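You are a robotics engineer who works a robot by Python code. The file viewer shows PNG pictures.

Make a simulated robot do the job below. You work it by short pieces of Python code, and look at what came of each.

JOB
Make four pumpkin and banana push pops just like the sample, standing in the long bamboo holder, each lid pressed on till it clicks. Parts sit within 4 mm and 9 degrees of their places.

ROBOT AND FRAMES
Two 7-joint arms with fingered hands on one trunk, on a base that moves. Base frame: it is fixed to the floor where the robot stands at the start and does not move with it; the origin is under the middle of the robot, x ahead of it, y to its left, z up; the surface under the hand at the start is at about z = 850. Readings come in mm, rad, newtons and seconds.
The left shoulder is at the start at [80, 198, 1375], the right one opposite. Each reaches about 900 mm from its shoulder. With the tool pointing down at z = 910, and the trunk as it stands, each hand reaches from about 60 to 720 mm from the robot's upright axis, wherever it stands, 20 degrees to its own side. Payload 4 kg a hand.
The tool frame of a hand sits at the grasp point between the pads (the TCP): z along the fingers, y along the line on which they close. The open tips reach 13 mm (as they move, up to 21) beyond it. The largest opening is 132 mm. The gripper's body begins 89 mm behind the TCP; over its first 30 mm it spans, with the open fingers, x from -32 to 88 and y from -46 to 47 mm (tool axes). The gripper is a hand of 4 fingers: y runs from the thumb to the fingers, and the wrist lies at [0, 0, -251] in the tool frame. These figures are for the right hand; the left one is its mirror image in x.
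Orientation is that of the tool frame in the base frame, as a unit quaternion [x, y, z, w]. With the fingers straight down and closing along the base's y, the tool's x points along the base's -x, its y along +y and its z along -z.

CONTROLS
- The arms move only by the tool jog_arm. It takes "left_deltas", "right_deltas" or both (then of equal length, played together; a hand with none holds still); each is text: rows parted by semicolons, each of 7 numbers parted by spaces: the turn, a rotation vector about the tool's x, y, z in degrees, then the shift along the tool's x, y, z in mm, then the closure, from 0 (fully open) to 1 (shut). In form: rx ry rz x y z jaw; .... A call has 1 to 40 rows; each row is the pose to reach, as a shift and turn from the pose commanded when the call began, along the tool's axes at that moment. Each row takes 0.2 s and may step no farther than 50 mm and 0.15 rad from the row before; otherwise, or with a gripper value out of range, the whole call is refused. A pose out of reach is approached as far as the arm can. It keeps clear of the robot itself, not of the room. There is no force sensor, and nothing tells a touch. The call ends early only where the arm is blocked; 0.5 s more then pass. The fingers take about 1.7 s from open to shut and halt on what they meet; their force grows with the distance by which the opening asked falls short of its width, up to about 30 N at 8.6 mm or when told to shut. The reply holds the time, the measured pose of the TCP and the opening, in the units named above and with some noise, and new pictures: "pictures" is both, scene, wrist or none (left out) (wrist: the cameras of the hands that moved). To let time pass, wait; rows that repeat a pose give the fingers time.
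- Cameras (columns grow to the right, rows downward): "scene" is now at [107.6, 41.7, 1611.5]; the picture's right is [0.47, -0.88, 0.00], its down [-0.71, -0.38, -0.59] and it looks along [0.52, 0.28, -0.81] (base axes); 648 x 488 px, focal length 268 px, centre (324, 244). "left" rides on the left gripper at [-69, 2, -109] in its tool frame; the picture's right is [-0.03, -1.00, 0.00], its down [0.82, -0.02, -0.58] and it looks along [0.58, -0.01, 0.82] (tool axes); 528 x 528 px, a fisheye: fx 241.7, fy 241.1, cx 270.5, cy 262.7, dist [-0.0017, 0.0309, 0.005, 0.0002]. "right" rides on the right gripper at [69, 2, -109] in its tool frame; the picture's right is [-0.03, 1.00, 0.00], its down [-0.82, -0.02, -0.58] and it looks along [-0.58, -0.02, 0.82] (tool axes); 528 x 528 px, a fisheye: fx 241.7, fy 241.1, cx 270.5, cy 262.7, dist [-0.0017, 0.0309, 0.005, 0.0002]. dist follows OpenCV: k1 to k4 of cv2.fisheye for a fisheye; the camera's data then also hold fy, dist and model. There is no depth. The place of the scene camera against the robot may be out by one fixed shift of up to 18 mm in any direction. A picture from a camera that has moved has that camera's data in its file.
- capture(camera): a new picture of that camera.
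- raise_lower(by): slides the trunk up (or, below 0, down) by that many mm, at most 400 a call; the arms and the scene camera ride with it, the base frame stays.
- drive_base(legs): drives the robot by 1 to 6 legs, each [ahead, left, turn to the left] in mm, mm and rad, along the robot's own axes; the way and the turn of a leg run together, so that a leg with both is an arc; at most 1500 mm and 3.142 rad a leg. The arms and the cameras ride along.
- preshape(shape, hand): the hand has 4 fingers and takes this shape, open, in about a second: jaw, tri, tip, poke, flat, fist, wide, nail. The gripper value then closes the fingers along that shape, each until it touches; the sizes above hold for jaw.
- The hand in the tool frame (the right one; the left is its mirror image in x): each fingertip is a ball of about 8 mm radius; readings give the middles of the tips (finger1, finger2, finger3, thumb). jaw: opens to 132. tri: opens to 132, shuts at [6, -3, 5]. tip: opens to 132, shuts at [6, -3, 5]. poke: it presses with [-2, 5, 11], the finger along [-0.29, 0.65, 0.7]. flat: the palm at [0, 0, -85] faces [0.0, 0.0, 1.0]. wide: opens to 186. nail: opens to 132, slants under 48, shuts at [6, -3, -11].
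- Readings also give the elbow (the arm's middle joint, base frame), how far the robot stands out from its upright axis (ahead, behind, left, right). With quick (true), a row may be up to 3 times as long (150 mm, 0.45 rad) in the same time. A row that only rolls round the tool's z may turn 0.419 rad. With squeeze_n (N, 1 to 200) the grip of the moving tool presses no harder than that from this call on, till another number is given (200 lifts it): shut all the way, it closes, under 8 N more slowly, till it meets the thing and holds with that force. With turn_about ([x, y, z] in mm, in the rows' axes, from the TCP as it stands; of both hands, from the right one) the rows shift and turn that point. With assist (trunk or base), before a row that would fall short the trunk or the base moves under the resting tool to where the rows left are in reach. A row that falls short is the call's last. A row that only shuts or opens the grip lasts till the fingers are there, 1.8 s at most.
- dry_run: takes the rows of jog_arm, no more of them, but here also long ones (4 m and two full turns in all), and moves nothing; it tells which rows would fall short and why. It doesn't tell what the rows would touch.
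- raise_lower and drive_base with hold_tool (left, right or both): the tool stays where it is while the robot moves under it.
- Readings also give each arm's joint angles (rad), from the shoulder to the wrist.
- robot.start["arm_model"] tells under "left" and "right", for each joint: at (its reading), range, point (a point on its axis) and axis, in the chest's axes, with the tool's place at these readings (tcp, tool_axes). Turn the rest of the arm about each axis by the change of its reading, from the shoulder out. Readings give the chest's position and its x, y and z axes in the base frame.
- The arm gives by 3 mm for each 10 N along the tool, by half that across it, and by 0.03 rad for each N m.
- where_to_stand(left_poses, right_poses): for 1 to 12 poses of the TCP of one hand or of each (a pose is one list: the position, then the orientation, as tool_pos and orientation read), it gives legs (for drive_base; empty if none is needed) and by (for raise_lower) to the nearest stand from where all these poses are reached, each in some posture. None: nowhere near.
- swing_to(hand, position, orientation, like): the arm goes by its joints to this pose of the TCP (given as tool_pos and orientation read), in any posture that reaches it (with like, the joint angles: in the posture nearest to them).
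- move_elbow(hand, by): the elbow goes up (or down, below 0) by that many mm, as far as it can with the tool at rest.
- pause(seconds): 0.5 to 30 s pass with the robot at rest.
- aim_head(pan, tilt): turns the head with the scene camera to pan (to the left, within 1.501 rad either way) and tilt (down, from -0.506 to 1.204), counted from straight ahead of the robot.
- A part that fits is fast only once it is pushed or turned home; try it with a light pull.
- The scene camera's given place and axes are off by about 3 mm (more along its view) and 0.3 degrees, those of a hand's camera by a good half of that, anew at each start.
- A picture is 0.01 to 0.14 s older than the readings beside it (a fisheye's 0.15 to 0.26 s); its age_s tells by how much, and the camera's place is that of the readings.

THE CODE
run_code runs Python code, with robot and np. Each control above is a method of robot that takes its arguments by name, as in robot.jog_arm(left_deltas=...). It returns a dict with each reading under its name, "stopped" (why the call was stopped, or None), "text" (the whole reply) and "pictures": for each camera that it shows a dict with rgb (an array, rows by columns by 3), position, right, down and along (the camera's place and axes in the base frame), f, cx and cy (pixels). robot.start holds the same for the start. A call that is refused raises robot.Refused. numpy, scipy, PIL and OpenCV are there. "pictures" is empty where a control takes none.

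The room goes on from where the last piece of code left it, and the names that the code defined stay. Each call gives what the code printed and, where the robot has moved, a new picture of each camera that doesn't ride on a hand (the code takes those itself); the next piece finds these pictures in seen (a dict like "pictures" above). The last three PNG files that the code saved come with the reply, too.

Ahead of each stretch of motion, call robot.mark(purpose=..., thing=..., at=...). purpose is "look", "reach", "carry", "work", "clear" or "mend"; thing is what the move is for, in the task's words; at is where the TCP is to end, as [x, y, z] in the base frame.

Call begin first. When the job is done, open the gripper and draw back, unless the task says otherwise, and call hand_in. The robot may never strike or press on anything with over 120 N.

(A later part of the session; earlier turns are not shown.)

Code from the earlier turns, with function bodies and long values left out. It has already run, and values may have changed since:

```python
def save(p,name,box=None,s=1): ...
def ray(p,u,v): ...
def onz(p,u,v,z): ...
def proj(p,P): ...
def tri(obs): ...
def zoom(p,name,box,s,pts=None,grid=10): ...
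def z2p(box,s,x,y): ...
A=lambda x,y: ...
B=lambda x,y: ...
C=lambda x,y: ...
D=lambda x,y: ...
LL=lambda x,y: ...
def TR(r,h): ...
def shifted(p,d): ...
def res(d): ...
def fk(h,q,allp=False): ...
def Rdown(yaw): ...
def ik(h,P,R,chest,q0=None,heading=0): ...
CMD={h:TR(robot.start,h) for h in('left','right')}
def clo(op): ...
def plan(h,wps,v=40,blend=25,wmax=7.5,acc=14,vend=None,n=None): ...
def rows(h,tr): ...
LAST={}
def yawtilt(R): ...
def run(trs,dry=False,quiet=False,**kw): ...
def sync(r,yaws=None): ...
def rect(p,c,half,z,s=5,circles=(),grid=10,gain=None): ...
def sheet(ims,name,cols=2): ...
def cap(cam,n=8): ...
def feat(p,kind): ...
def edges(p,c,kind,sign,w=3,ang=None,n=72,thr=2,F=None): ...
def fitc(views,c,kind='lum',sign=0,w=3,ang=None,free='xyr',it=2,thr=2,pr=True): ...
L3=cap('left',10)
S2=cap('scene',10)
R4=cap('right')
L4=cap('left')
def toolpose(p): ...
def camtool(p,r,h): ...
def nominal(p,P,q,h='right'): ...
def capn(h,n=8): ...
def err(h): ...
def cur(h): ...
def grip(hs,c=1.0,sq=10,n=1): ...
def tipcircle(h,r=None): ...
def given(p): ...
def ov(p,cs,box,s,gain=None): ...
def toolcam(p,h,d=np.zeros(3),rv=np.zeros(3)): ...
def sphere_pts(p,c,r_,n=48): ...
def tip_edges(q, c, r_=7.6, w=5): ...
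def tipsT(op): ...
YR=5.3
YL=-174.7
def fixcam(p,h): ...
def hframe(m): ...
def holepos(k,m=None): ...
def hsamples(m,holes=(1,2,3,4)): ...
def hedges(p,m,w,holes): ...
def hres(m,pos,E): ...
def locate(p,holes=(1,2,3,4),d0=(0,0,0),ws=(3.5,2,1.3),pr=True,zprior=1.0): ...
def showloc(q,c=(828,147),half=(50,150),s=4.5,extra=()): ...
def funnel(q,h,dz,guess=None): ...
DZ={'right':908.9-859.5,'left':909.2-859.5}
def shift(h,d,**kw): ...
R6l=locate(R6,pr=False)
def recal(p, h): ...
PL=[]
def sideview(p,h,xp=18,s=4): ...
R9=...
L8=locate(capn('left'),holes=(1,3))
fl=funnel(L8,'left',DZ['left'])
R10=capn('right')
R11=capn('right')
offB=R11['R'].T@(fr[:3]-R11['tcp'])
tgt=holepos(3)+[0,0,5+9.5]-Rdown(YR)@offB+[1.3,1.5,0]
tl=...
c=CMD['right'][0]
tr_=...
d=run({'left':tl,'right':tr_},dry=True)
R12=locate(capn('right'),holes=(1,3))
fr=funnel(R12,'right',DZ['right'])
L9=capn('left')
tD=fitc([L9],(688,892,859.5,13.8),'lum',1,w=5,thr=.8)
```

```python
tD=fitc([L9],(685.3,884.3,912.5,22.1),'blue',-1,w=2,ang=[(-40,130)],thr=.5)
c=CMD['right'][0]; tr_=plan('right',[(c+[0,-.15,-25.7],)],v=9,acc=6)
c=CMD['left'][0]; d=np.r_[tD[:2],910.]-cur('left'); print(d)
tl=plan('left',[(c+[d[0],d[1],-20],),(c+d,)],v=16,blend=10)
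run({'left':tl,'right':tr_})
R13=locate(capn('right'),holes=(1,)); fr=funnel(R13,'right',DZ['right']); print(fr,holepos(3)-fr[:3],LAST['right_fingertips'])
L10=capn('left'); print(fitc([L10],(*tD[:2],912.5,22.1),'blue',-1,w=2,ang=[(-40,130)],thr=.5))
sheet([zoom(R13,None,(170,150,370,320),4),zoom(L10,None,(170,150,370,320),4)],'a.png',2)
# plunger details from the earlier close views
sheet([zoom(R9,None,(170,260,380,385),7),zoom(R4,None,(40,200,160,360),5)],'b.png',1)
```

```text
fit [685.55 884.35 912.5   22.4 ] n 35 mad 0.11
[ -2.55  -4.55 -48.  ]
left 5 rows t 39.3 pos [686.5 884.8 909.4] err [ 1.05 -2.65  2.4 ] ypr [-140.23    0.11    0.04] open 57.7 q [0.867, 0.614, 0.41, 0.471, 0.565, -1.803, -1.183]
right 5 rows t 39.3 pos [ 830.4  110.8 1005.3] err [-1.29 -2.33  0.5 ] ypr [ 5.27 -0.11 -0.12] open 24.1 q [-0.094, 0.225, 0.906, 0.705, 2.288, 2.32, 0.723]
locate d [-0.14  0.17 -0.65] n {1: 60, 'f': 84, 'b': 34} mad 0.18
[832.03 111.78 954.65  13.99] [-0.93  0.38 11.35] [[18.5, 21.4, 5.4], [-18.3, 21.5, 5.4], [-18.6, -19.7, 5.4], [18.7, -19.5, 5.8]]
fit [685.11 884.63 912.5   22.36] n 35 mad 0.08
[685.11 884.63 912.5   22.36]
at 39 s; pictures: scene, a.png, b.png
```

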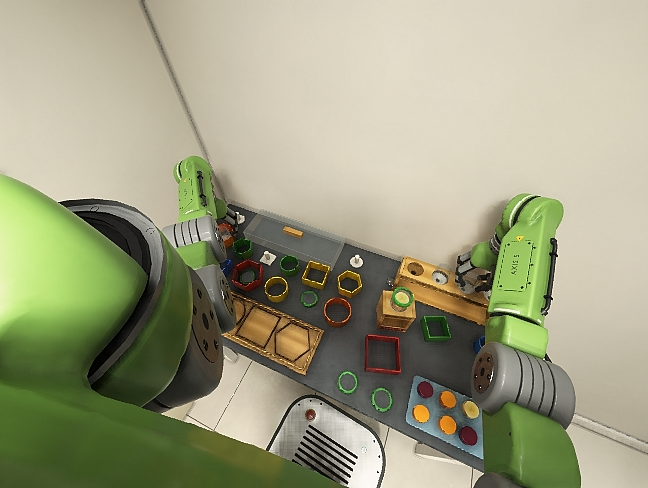

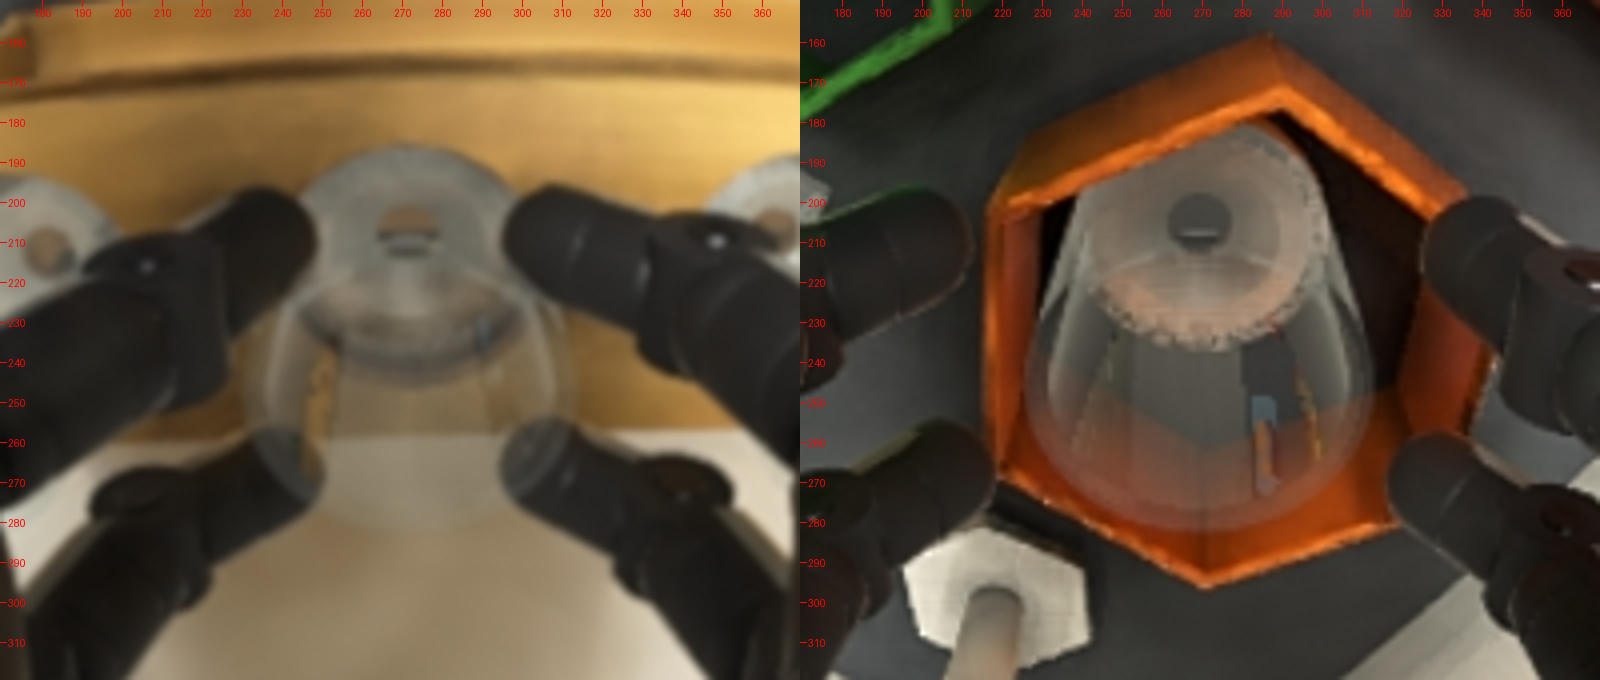

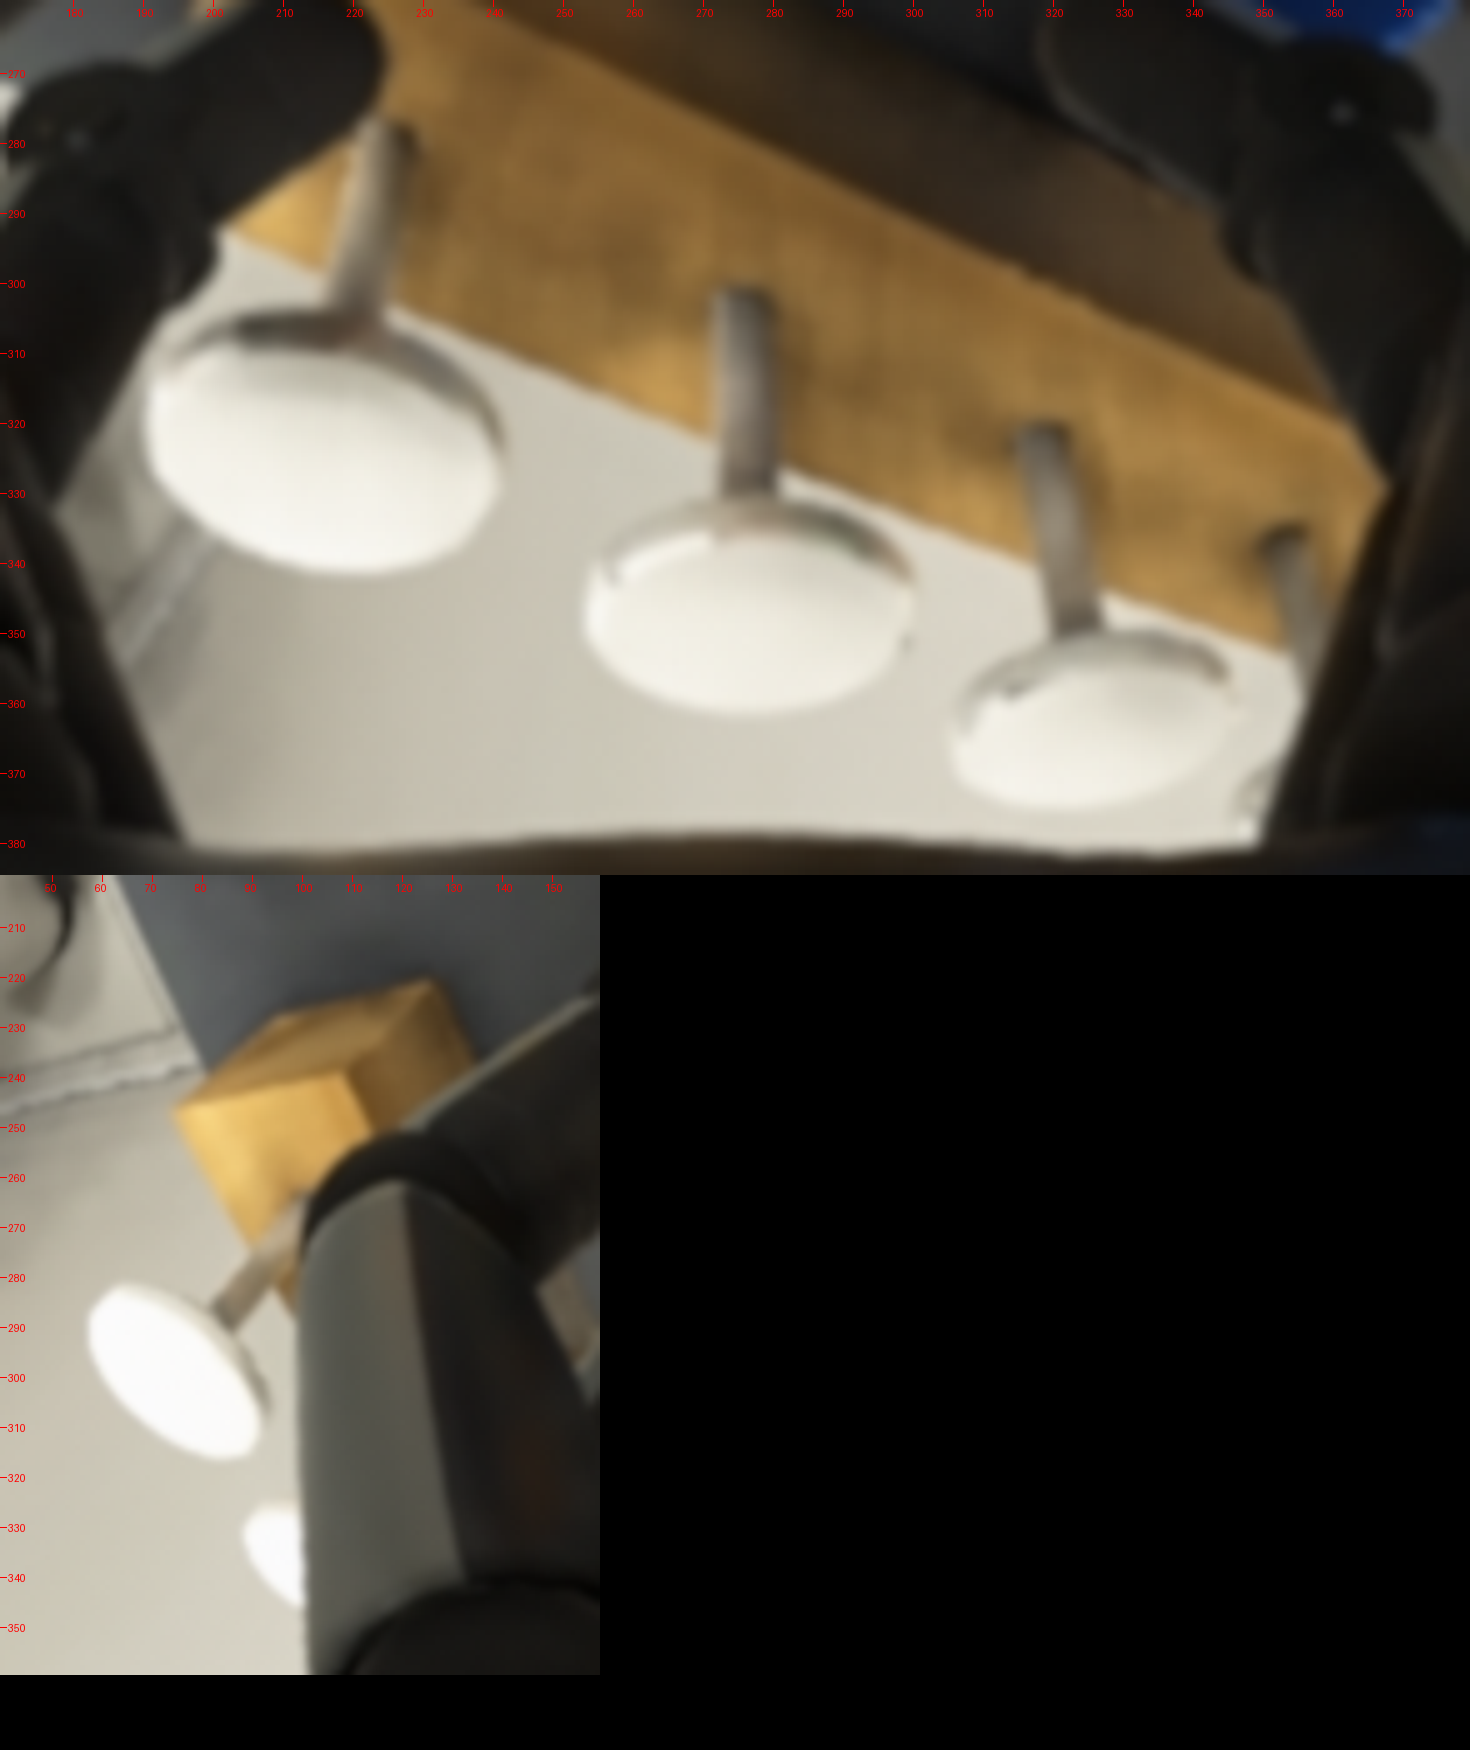

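```python
run({'right':[(CMD['right'][0],CMD['right'][1],clo(46))],'left':[(CMD['left'][0],CMD['left'][1],1.0)]},squeeze_n=10)
print(LAST['left_fingertips'],tipcircle('left'))
L11=capn('left'); DZ['left']=cur('left')[2]-859.5; fl=funnel(L11,'left',DZ['left']); offD=L11['R'].T@(fl[:3]-L11['tcp']); print(fl,offD)
rim=fitc([L11],(*tD[:2],912.5,22.1),'blue',-1,w=2,ang=[(-40,130)],thr=.5); offD2=L11['R'].T@(np.r_[rim[:2],859.5]-L11['tcp']); print(offD2)
tgt=holepos(1)+[0,0,5+9.5]-Rdown(YL)@offD2+[2.2,2.2,-1.5]; print(tgt)
robot.mark(purpose='carry',thing='push pop tube to the long bamboo holder (right hand reaches for a plunger)',at=[818,251,1004])
c=CMD['left'][0]; tl=plan('left',[(c+[0,0,75],),((740,680,1020),Rdown(-152)),((795,420,1046),Rdown(-168)),(tgt+[0,0,17],Rdown(YL)),(tgt,)],blend=[15,100,100,12],v=[25,40,40,35,12])
c=CMD['right'][0]; tr_=plan('right',[(c+[0,0,36],),((831,-40,1040),Rdown(YR+.7),clo(52)),((830,-76.5,1000),Rdown(6)),((830,-76.5,968),)],blend=[15,40,15],v=30)
print(len(tl),len(tr_))
d=run({'left':tl,'right':tr_},dry=True)
if 'every row' in d['text']:
    run({'left':tl,'right':tr_})
    L12=locate(capn('left'),holes=(1,2,3,4)); fl=funnel(L12,'left',DZ['left']); print(fl,holepos(1)-fl[:3],LAST['left_fingertips'])
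    R14=capn('right'); print(fitc([R14],PL[3],'blue',-1,w=3,thr=5))
    sheet([showloc(L12),zoom(L12,None,(170,150,370,320),4)],'a.png',1); save(R14,'b.png',s=2)
```

```text
right 1 rows t 41.0 pos [ 830.2  111.  1004.9] err [-1.49 -2.13  0.1 ] ypr [ 5.27  0.01 -0.11] open 45.4 q [-0.096, 0.225, 0.906, 0.707, 2.288, 2.32, 0.723]
left 1 rows t 41.0 pos [684.9 885.3 908.4] err [-0.55 -2.15  1.4 ] ypr [-140.23    0.11    0.04] open 28.2 q [0.869, 0.616, 0.408, 0.471, 0.564, -1.799, -1.185]
[[-18.2, 21.6, 5.4], [18.3, 19.9, 3.2], [18.1, -20.0, 4.6], [-19.0, -21.7, 5.8]] (array([-1.16, -0.18, 27.8 ]), array([-0.15,  0.16, -0.16,  0.15]))
[684.14 884.94 859.5   13.76] [-0.91 -0.24 48.9 ]
fit [683.53 884.64 912.5   22.18] n 35 mad 0.07
[-1.57 -0.4  48.9 ]
[ 821.71  253.48 1027.9 ]
24 11
24 rows every row is in reach
left fingertips at the last pose, as now bent (base frame): [[805.0, 229.0, 1024.0], [840.0, 233.0, 1025.0], [837.0, 273.0, 1024.0], [800.0, 272.0, 1024.0]]
right fingertips at the last pose, as now bent (base frame): [[807.0, -50.0, 963.0], [843.0, -46.0, 963.0], [850.0, -107.0, 962.0], [814.0, -111.0, 962.0]]
left 24 rows t 46.9 pos [ 821.5  252.4 1029.9] err [-0.21 -1.08  2.  ] ypr [-174.73   -0.12    0.11] open 29.0 q [-0.387, 0.36, 0.958, 0.485, 0.813, -2.257, -0.283]
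right 24 rows t 46.9 pos [828.  -77.7 967.2] err [-2.  -1.2 -0.8] ypr [5.73 0.   0.  ] open 50.6 q [0.269, 0.278, 0.876, 0.55, 2.423, 2.103, 0.487]
locate d [-1.55 -0.24  0.43] n {1: 29, 2: 37, 3: 55, 4: 53, 'f': 84, 'b': 24} mad 0.19
[819.98 251.82 981.43  13.83] [ -2.07  -0.29 -15.43] [[-17.7, 21.1, 4.3], [19.0, 18.5, 3.7], [18.2, -18.6, 4.6], [-18.9, -21.1, 4.0]]
fit [828.98 -77.67 938.72  18.76] n 72 mad 0.19
[828.98 -77.67 938.72  18.76]
at 47 s; pictures: scene, a.png, b.png
```

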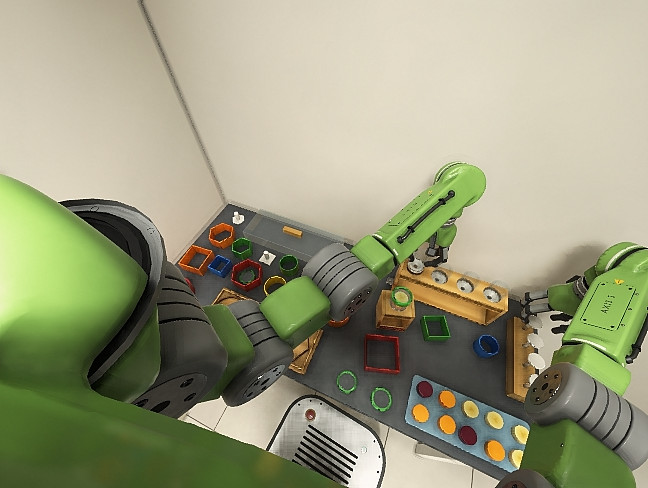

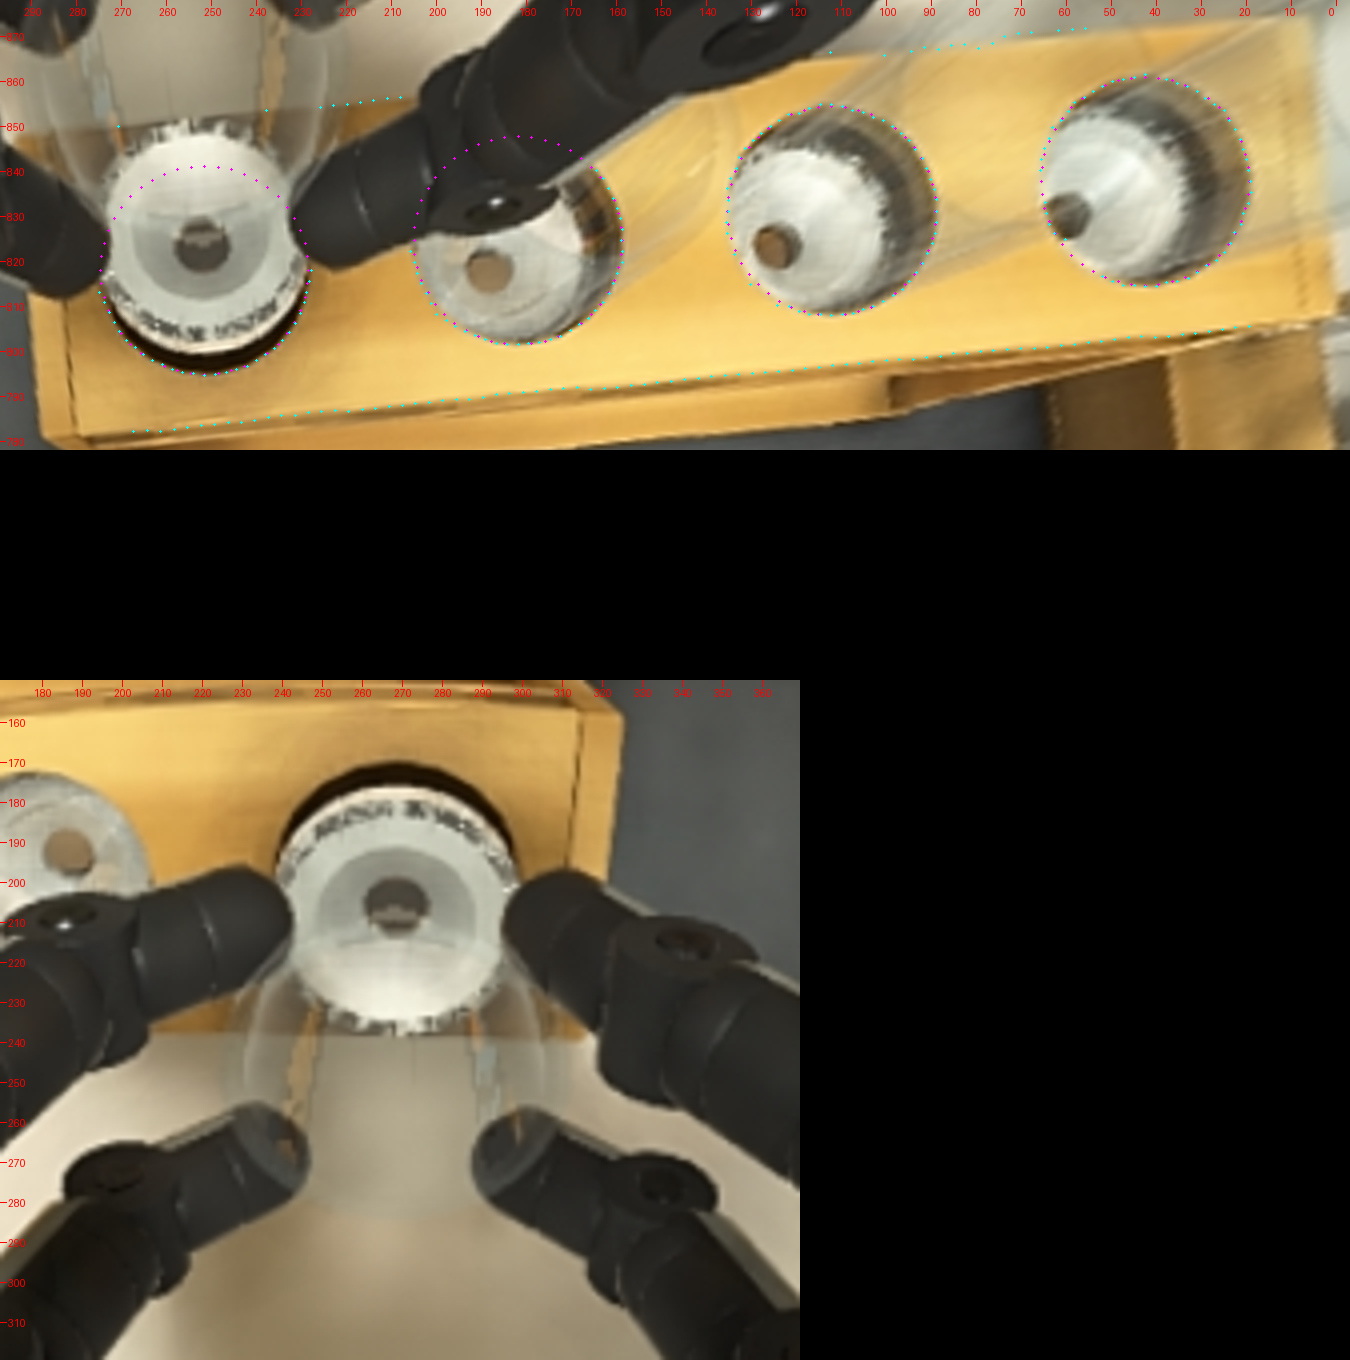

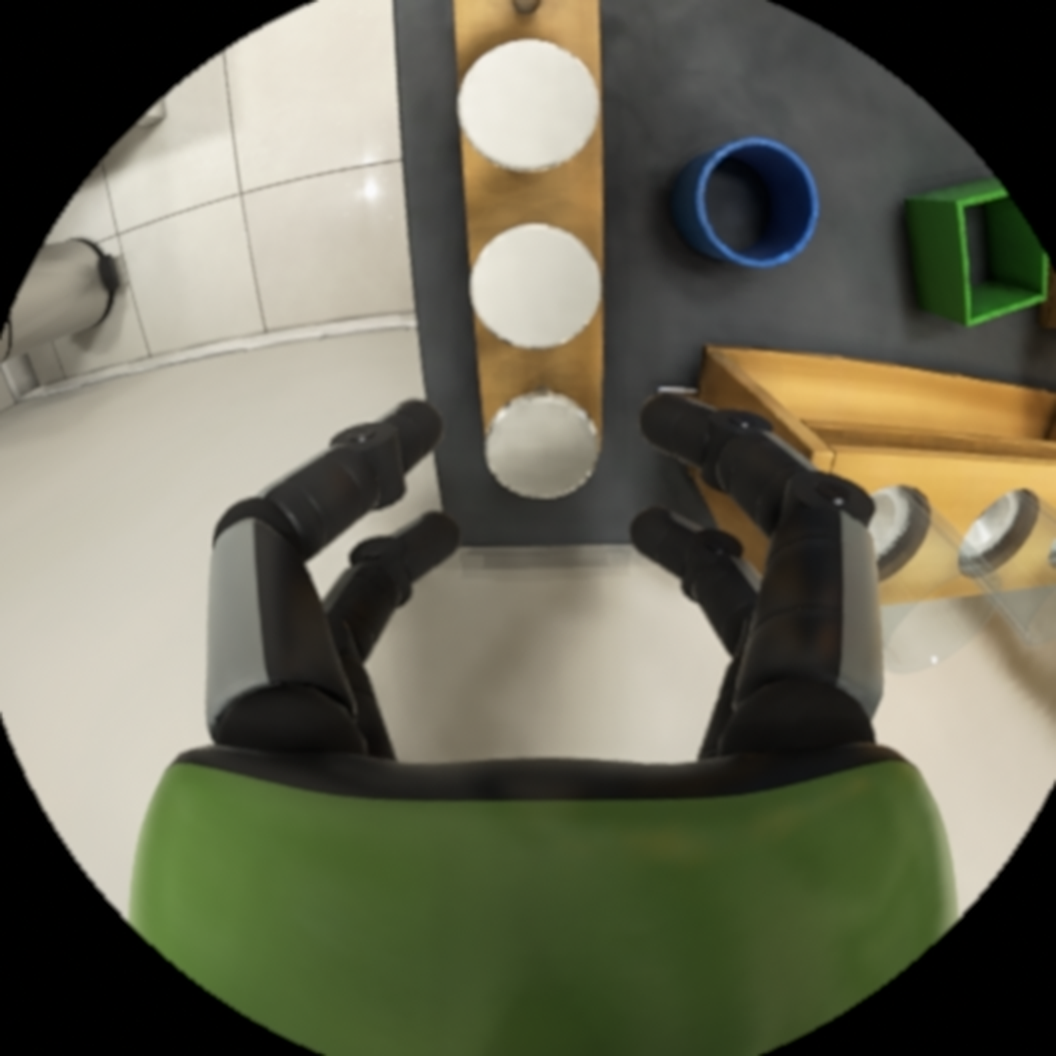

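```python
R14l=locate(R14,holes=(3,4))
for i in(1,2):
    for v in([R14,R6l],[R14l,R6l]): fitc(v,(*PL[i][:2],939.5,18.7),'blue',-1,w=2.5,free='xyzr',thr=5,ang={1:[(150,360)]})
for z in(938,939.5,941):
    print(z,[fitc([R14],(*PL[i][:2],z,18.7),'blue',-1,w=3,thr=5,pr=False,ang=None if i<3 else [(-100,100)])[[0,1,3]] for i in(1,2,3)])
cs=[(*PL[i][:2]+[.3,-1.5],z,18.7) for i in(0,1,2) for z in(939.5,934.5)]
sheet([ov(R9,cs,(180,290,360,385),8),ov(R14,[(829,-77.7,939.5,18.7),(829,-77.7,934.5,18.7)],(230,180,320,260),9)],'a.png',1)
```

```text
locate d [-0.99 -2.18  1.56] n {3: 49, 4: 30, 'f': 33, 'b': 24} mad 0.21
fit [725.2  -89.11 940.51  18.32] n 115 mad 0.23
fit [723.74 -91.29 938.65  18.65] n 114 mad 0.29
fit [776.58 -83.48 941.43  18.11] n 115 mad 0.15
fit [776.58 -85.64 937.29  18.82] n 115 mad 0.19
938 [array([724.84, -89.15,  18.61]), array([777.13, -83.46,  18.5 ]), array([829.76, -77.58,  18.57])]
939.5 [array([725.22, -89.08,  18.41]), array([776.95, -83.47,  18.31]), array([829.04, -77.65,  18.36])]
941 [array([725.59, -89.02,  18.22]), array([776.77, -83.46,  18.11]), array([828.3 , -77.72,  18.16])]
at 47 s; pictures: a.png
```

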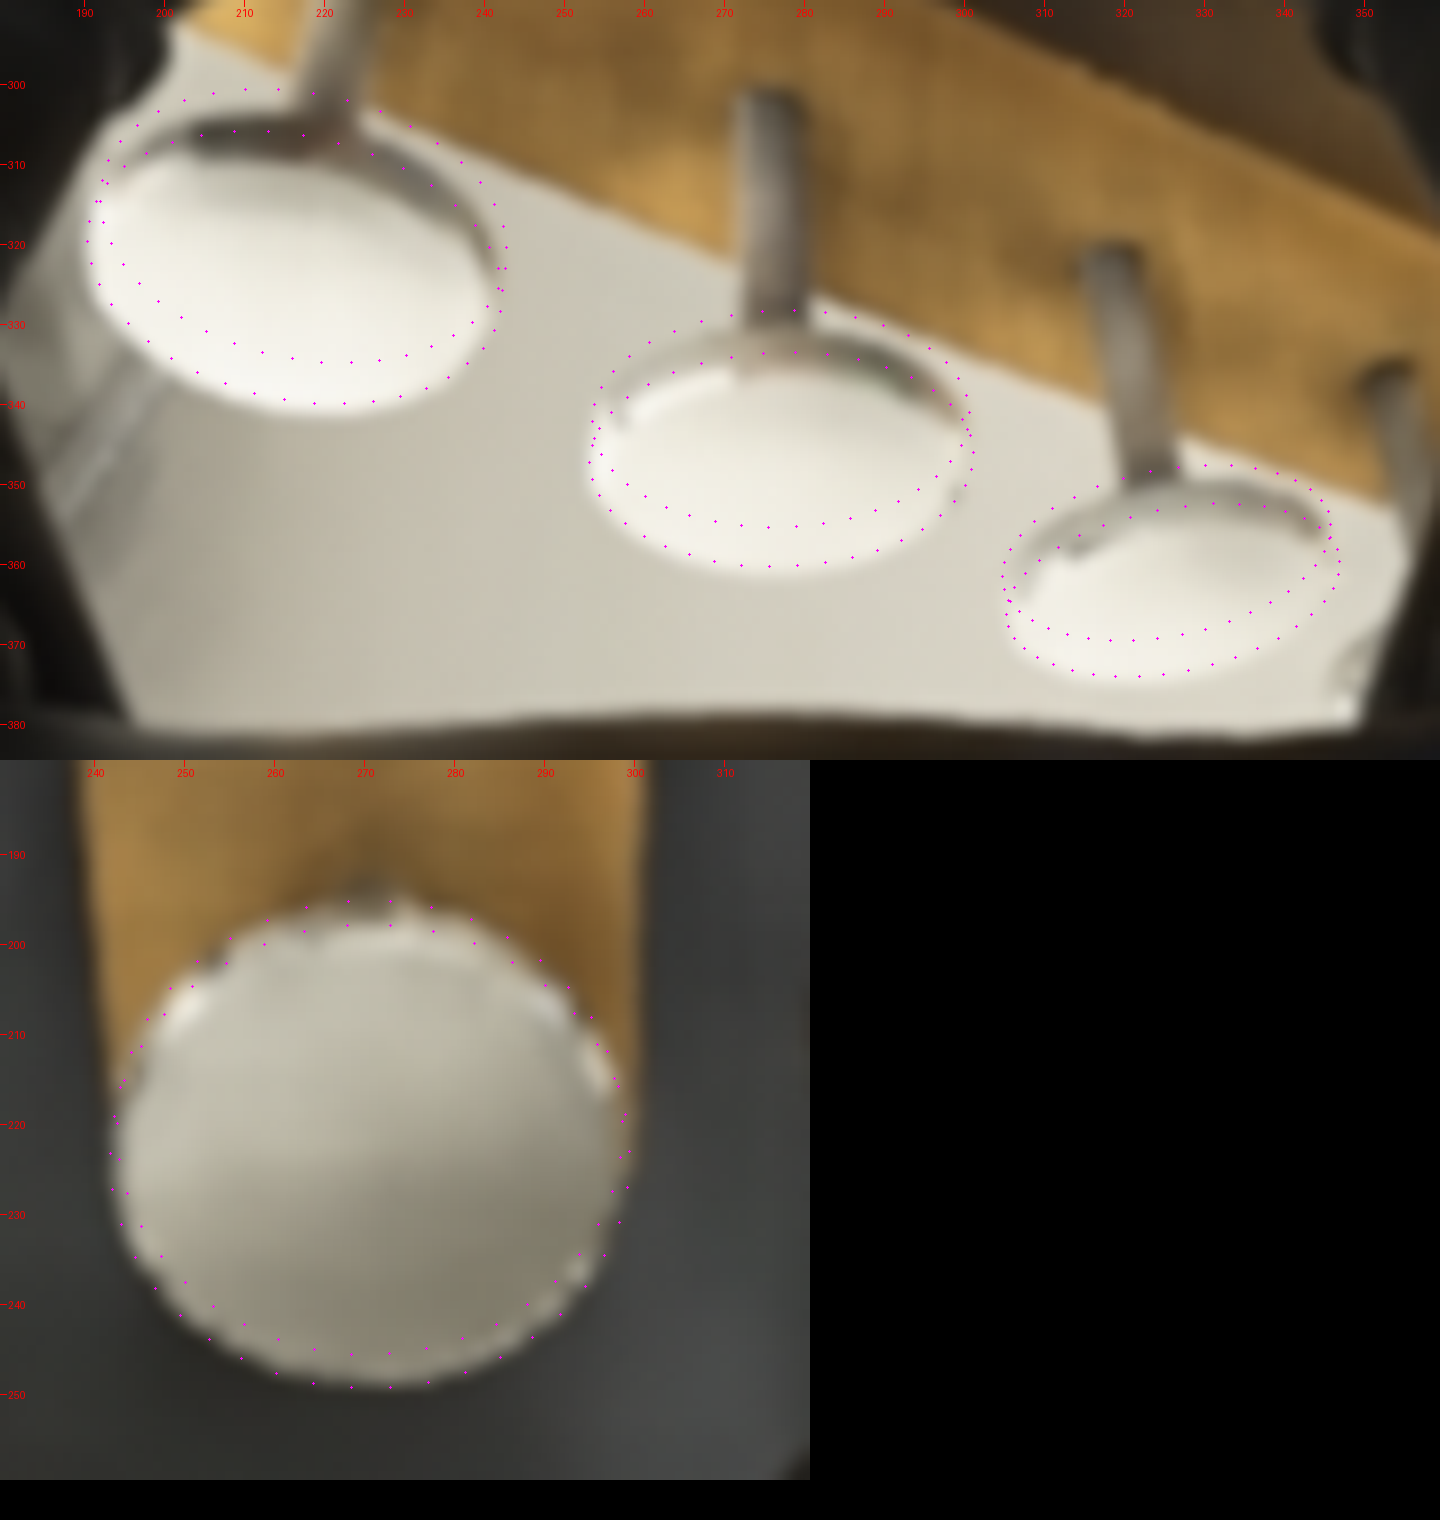

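```python
c=CMD['left'][0]; d=np.array([-2.0,-.3,0])
tl=plan('left',[(c+d+[0,0,-1.5],),(c+d+[0,0,-26.4],)],v=[2.5,9],blend=0,acc=6)
c=CMD['right'][0]; tr_=plan('right',[(c+[.8,0,-25.4],None,clo(44))],v=10)
run({'left':tl,'right':tr_})
L13=locate(capn('left')); fl=funnel(L13,'left',DZ['left']); print(fl,holepos(1)-fl[:3],LAST['left_fingertips'])
R15=capn('right')
def byradius(p,c,R_,**kw):
    f=fitc([p],c,pr=False,**kw); k=R_/f[3]; X=p['position']+(f[:3]-p['position'])*k; return X
RD=18.33
for i in(2,3):
    X=byradius(R15,(*PL[i][:2]+[.4,.8],940,RD),RD,kind='blue',sign=-1,w=2.5,thr=5,ang=None if i<3 else [(-100,100)]); print(X,X-cur('right'))
sheet([zoom(L13,None,(170,150,370,320),4),zoom(R15,None,(170,150,370,320),4)],'a.png',2)
```

```text
left 6 rows t 48.4 pos [ 819.   251.8 1004. ] err [-0.71 -1.38  2.5 ] ypr [-174.73   -0.01    0.23] open 29.4 q [-0.389, 0.346, 0.902, 0.511, 0.768, -2.182, -0.326]
right 6 rows t 48.4 pos [830.  -77.8 943. ] err [-0.8 -1.3  0.4] ypr [ 5.73 -0.01  0.11] open 44.7 q [0.269, 0.3, 0.794, 0.555, 2.468, 2.023, 0.531]
locate d [-1.18  0.26  1.99] n {1: 39, 2: 31, 3: 55, 4: 59, 'f': 84, 'b': 48} mad 0.21
[816.37 251.58 957.09  12.75] [ 1.54 -0.05  8.91] [[-17.7, 21.1, 4.3], [19.0, 18.5, 3.7], [18.2, -18.6, 4.6], [-18.9, -21.1, 4.0]]
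[778.21 -84.49 940.96] [-51.79  -6.69  -2.04]
[832.29 -78.7  938.69] [ 2.29 -0.9  -4.31]
at 48 s; pictures: scene, a.png
```

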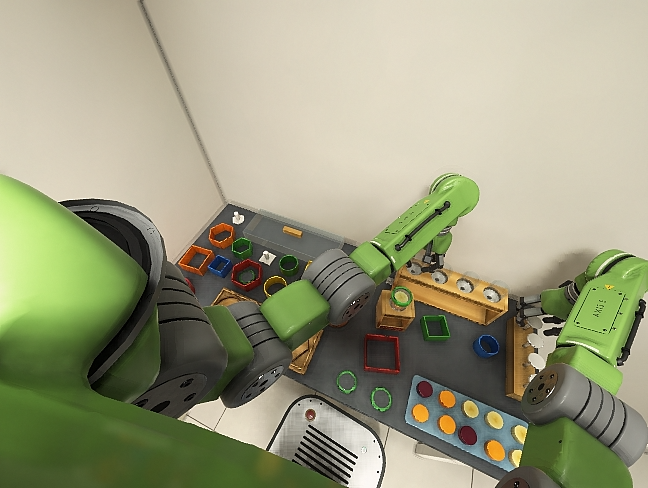

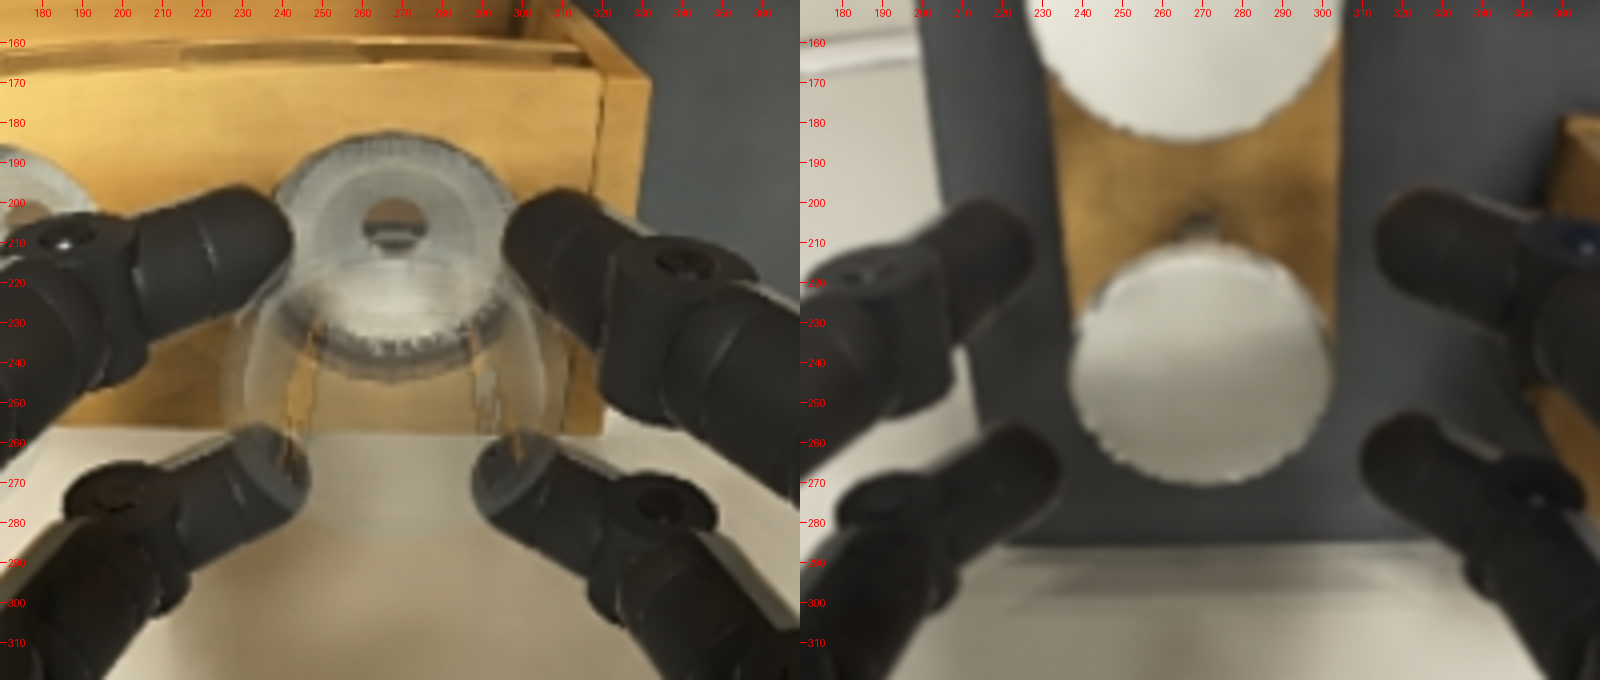

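```python
robot.mark(purpose='reach',thing='plunger (left hand lets go of the tube)',at=[830,-78,942])
run({'left':[(CMD['left'][0],CMD['left'][1],clo(46))],'right':[(CMD['right'][0],CMD['right'][1],1.0)]},squeeze_n=6)
print(LAST['right_fingertips'],tipcircle('right'))
R16=capn('right');L14=capn('left')
sheet([zoom(L14,None,(170,150,370,320),4),zoom(R16,None,(170,150,370,320),4)],'a.png',2)
```

```text
left 1 rows t 50.2 pos [ 818.8  251.6 1003.7] err [-0.91 -1.58  2.2 ] ypr [-174.73   -0.12    0.11] open 45.4 q [-0.389, 0.346, 0.901, 0.51, 0.768, -2.182, -0.326]
right 1 rows t 50.2 pos [830.1 -77.8 942.9] err [-0.7 -1.3  0.3] ypr [ 5.73 -0.01  0.11] open 17.4 q [0.269, 0.302, 0.794, 0.555, 2.468, 2.023, 0.531]
[[17.8, 16.2, 5.1], [-18.1, 13.9, 4.5], [-17.3, -14.3, 5.1], [18.8, -17.3, 4.5]] (array([ 1.44, -0.47, 23.77]), array([-0.41,  0.49, -0.48,  0.41]))
at 50 s; pictures: scene, a.png
```

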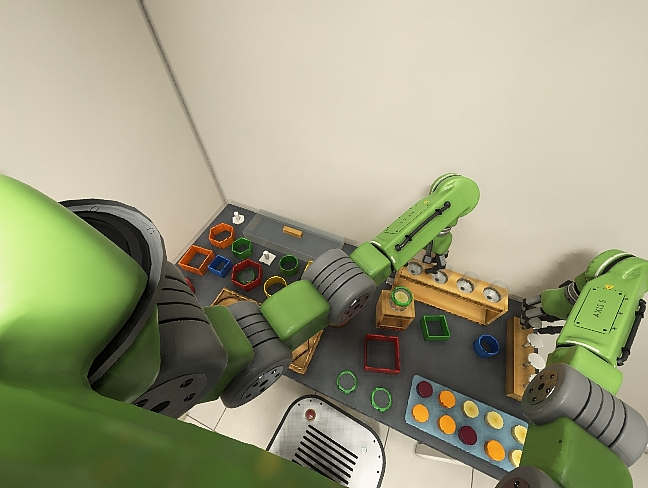

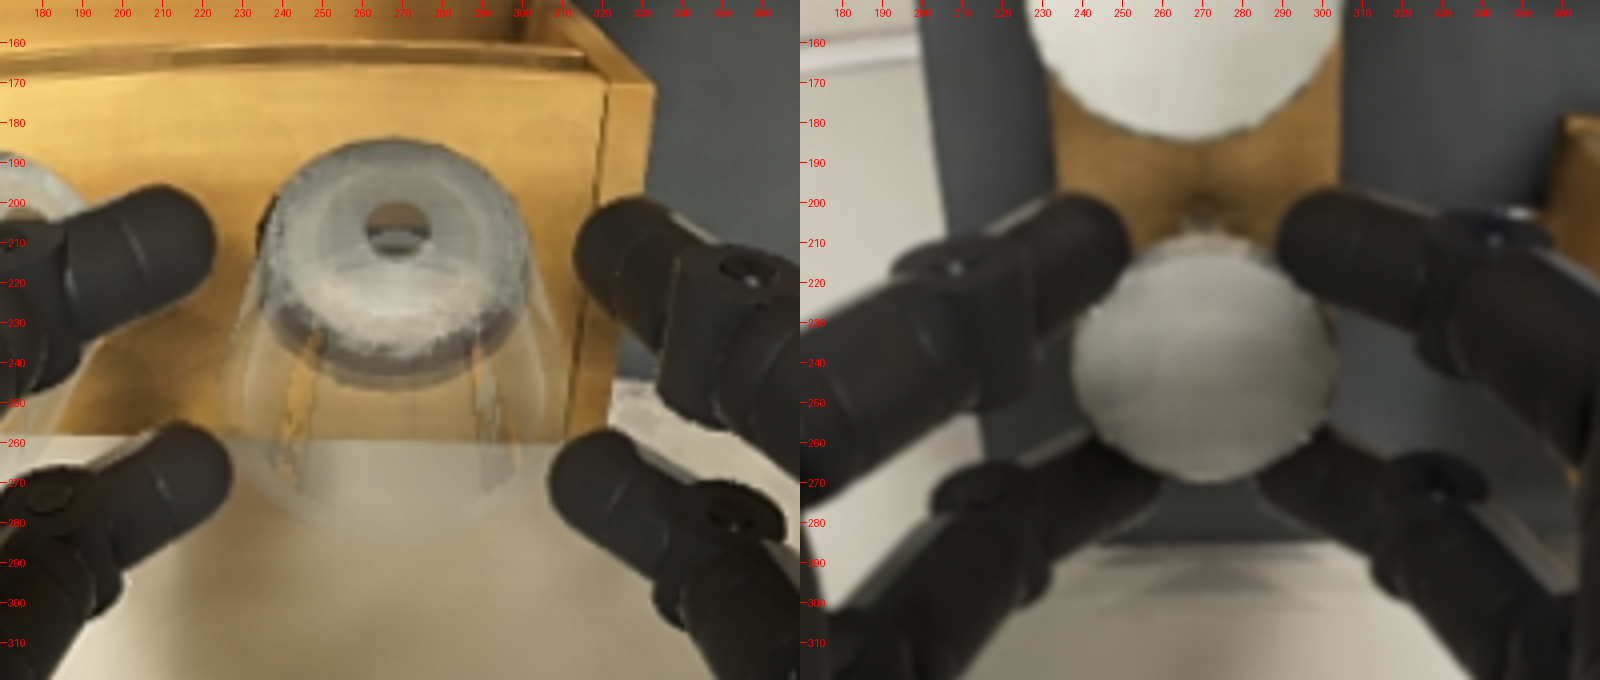

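```python
S3=cap('scene',10); L3c=recal(L3,'left'); L4c=recal(L4,'left')
sheet([rect(S2,(650,620),(270,380),852,2,grid=50),rect(L3c,(540,650),(170,300),856,2.5,grid=50)],'a.png',1)
rect(L4c,(520,690),(110,130),856,6).save('b.png')
```

```text
at 50 s; pictures: b.png
```

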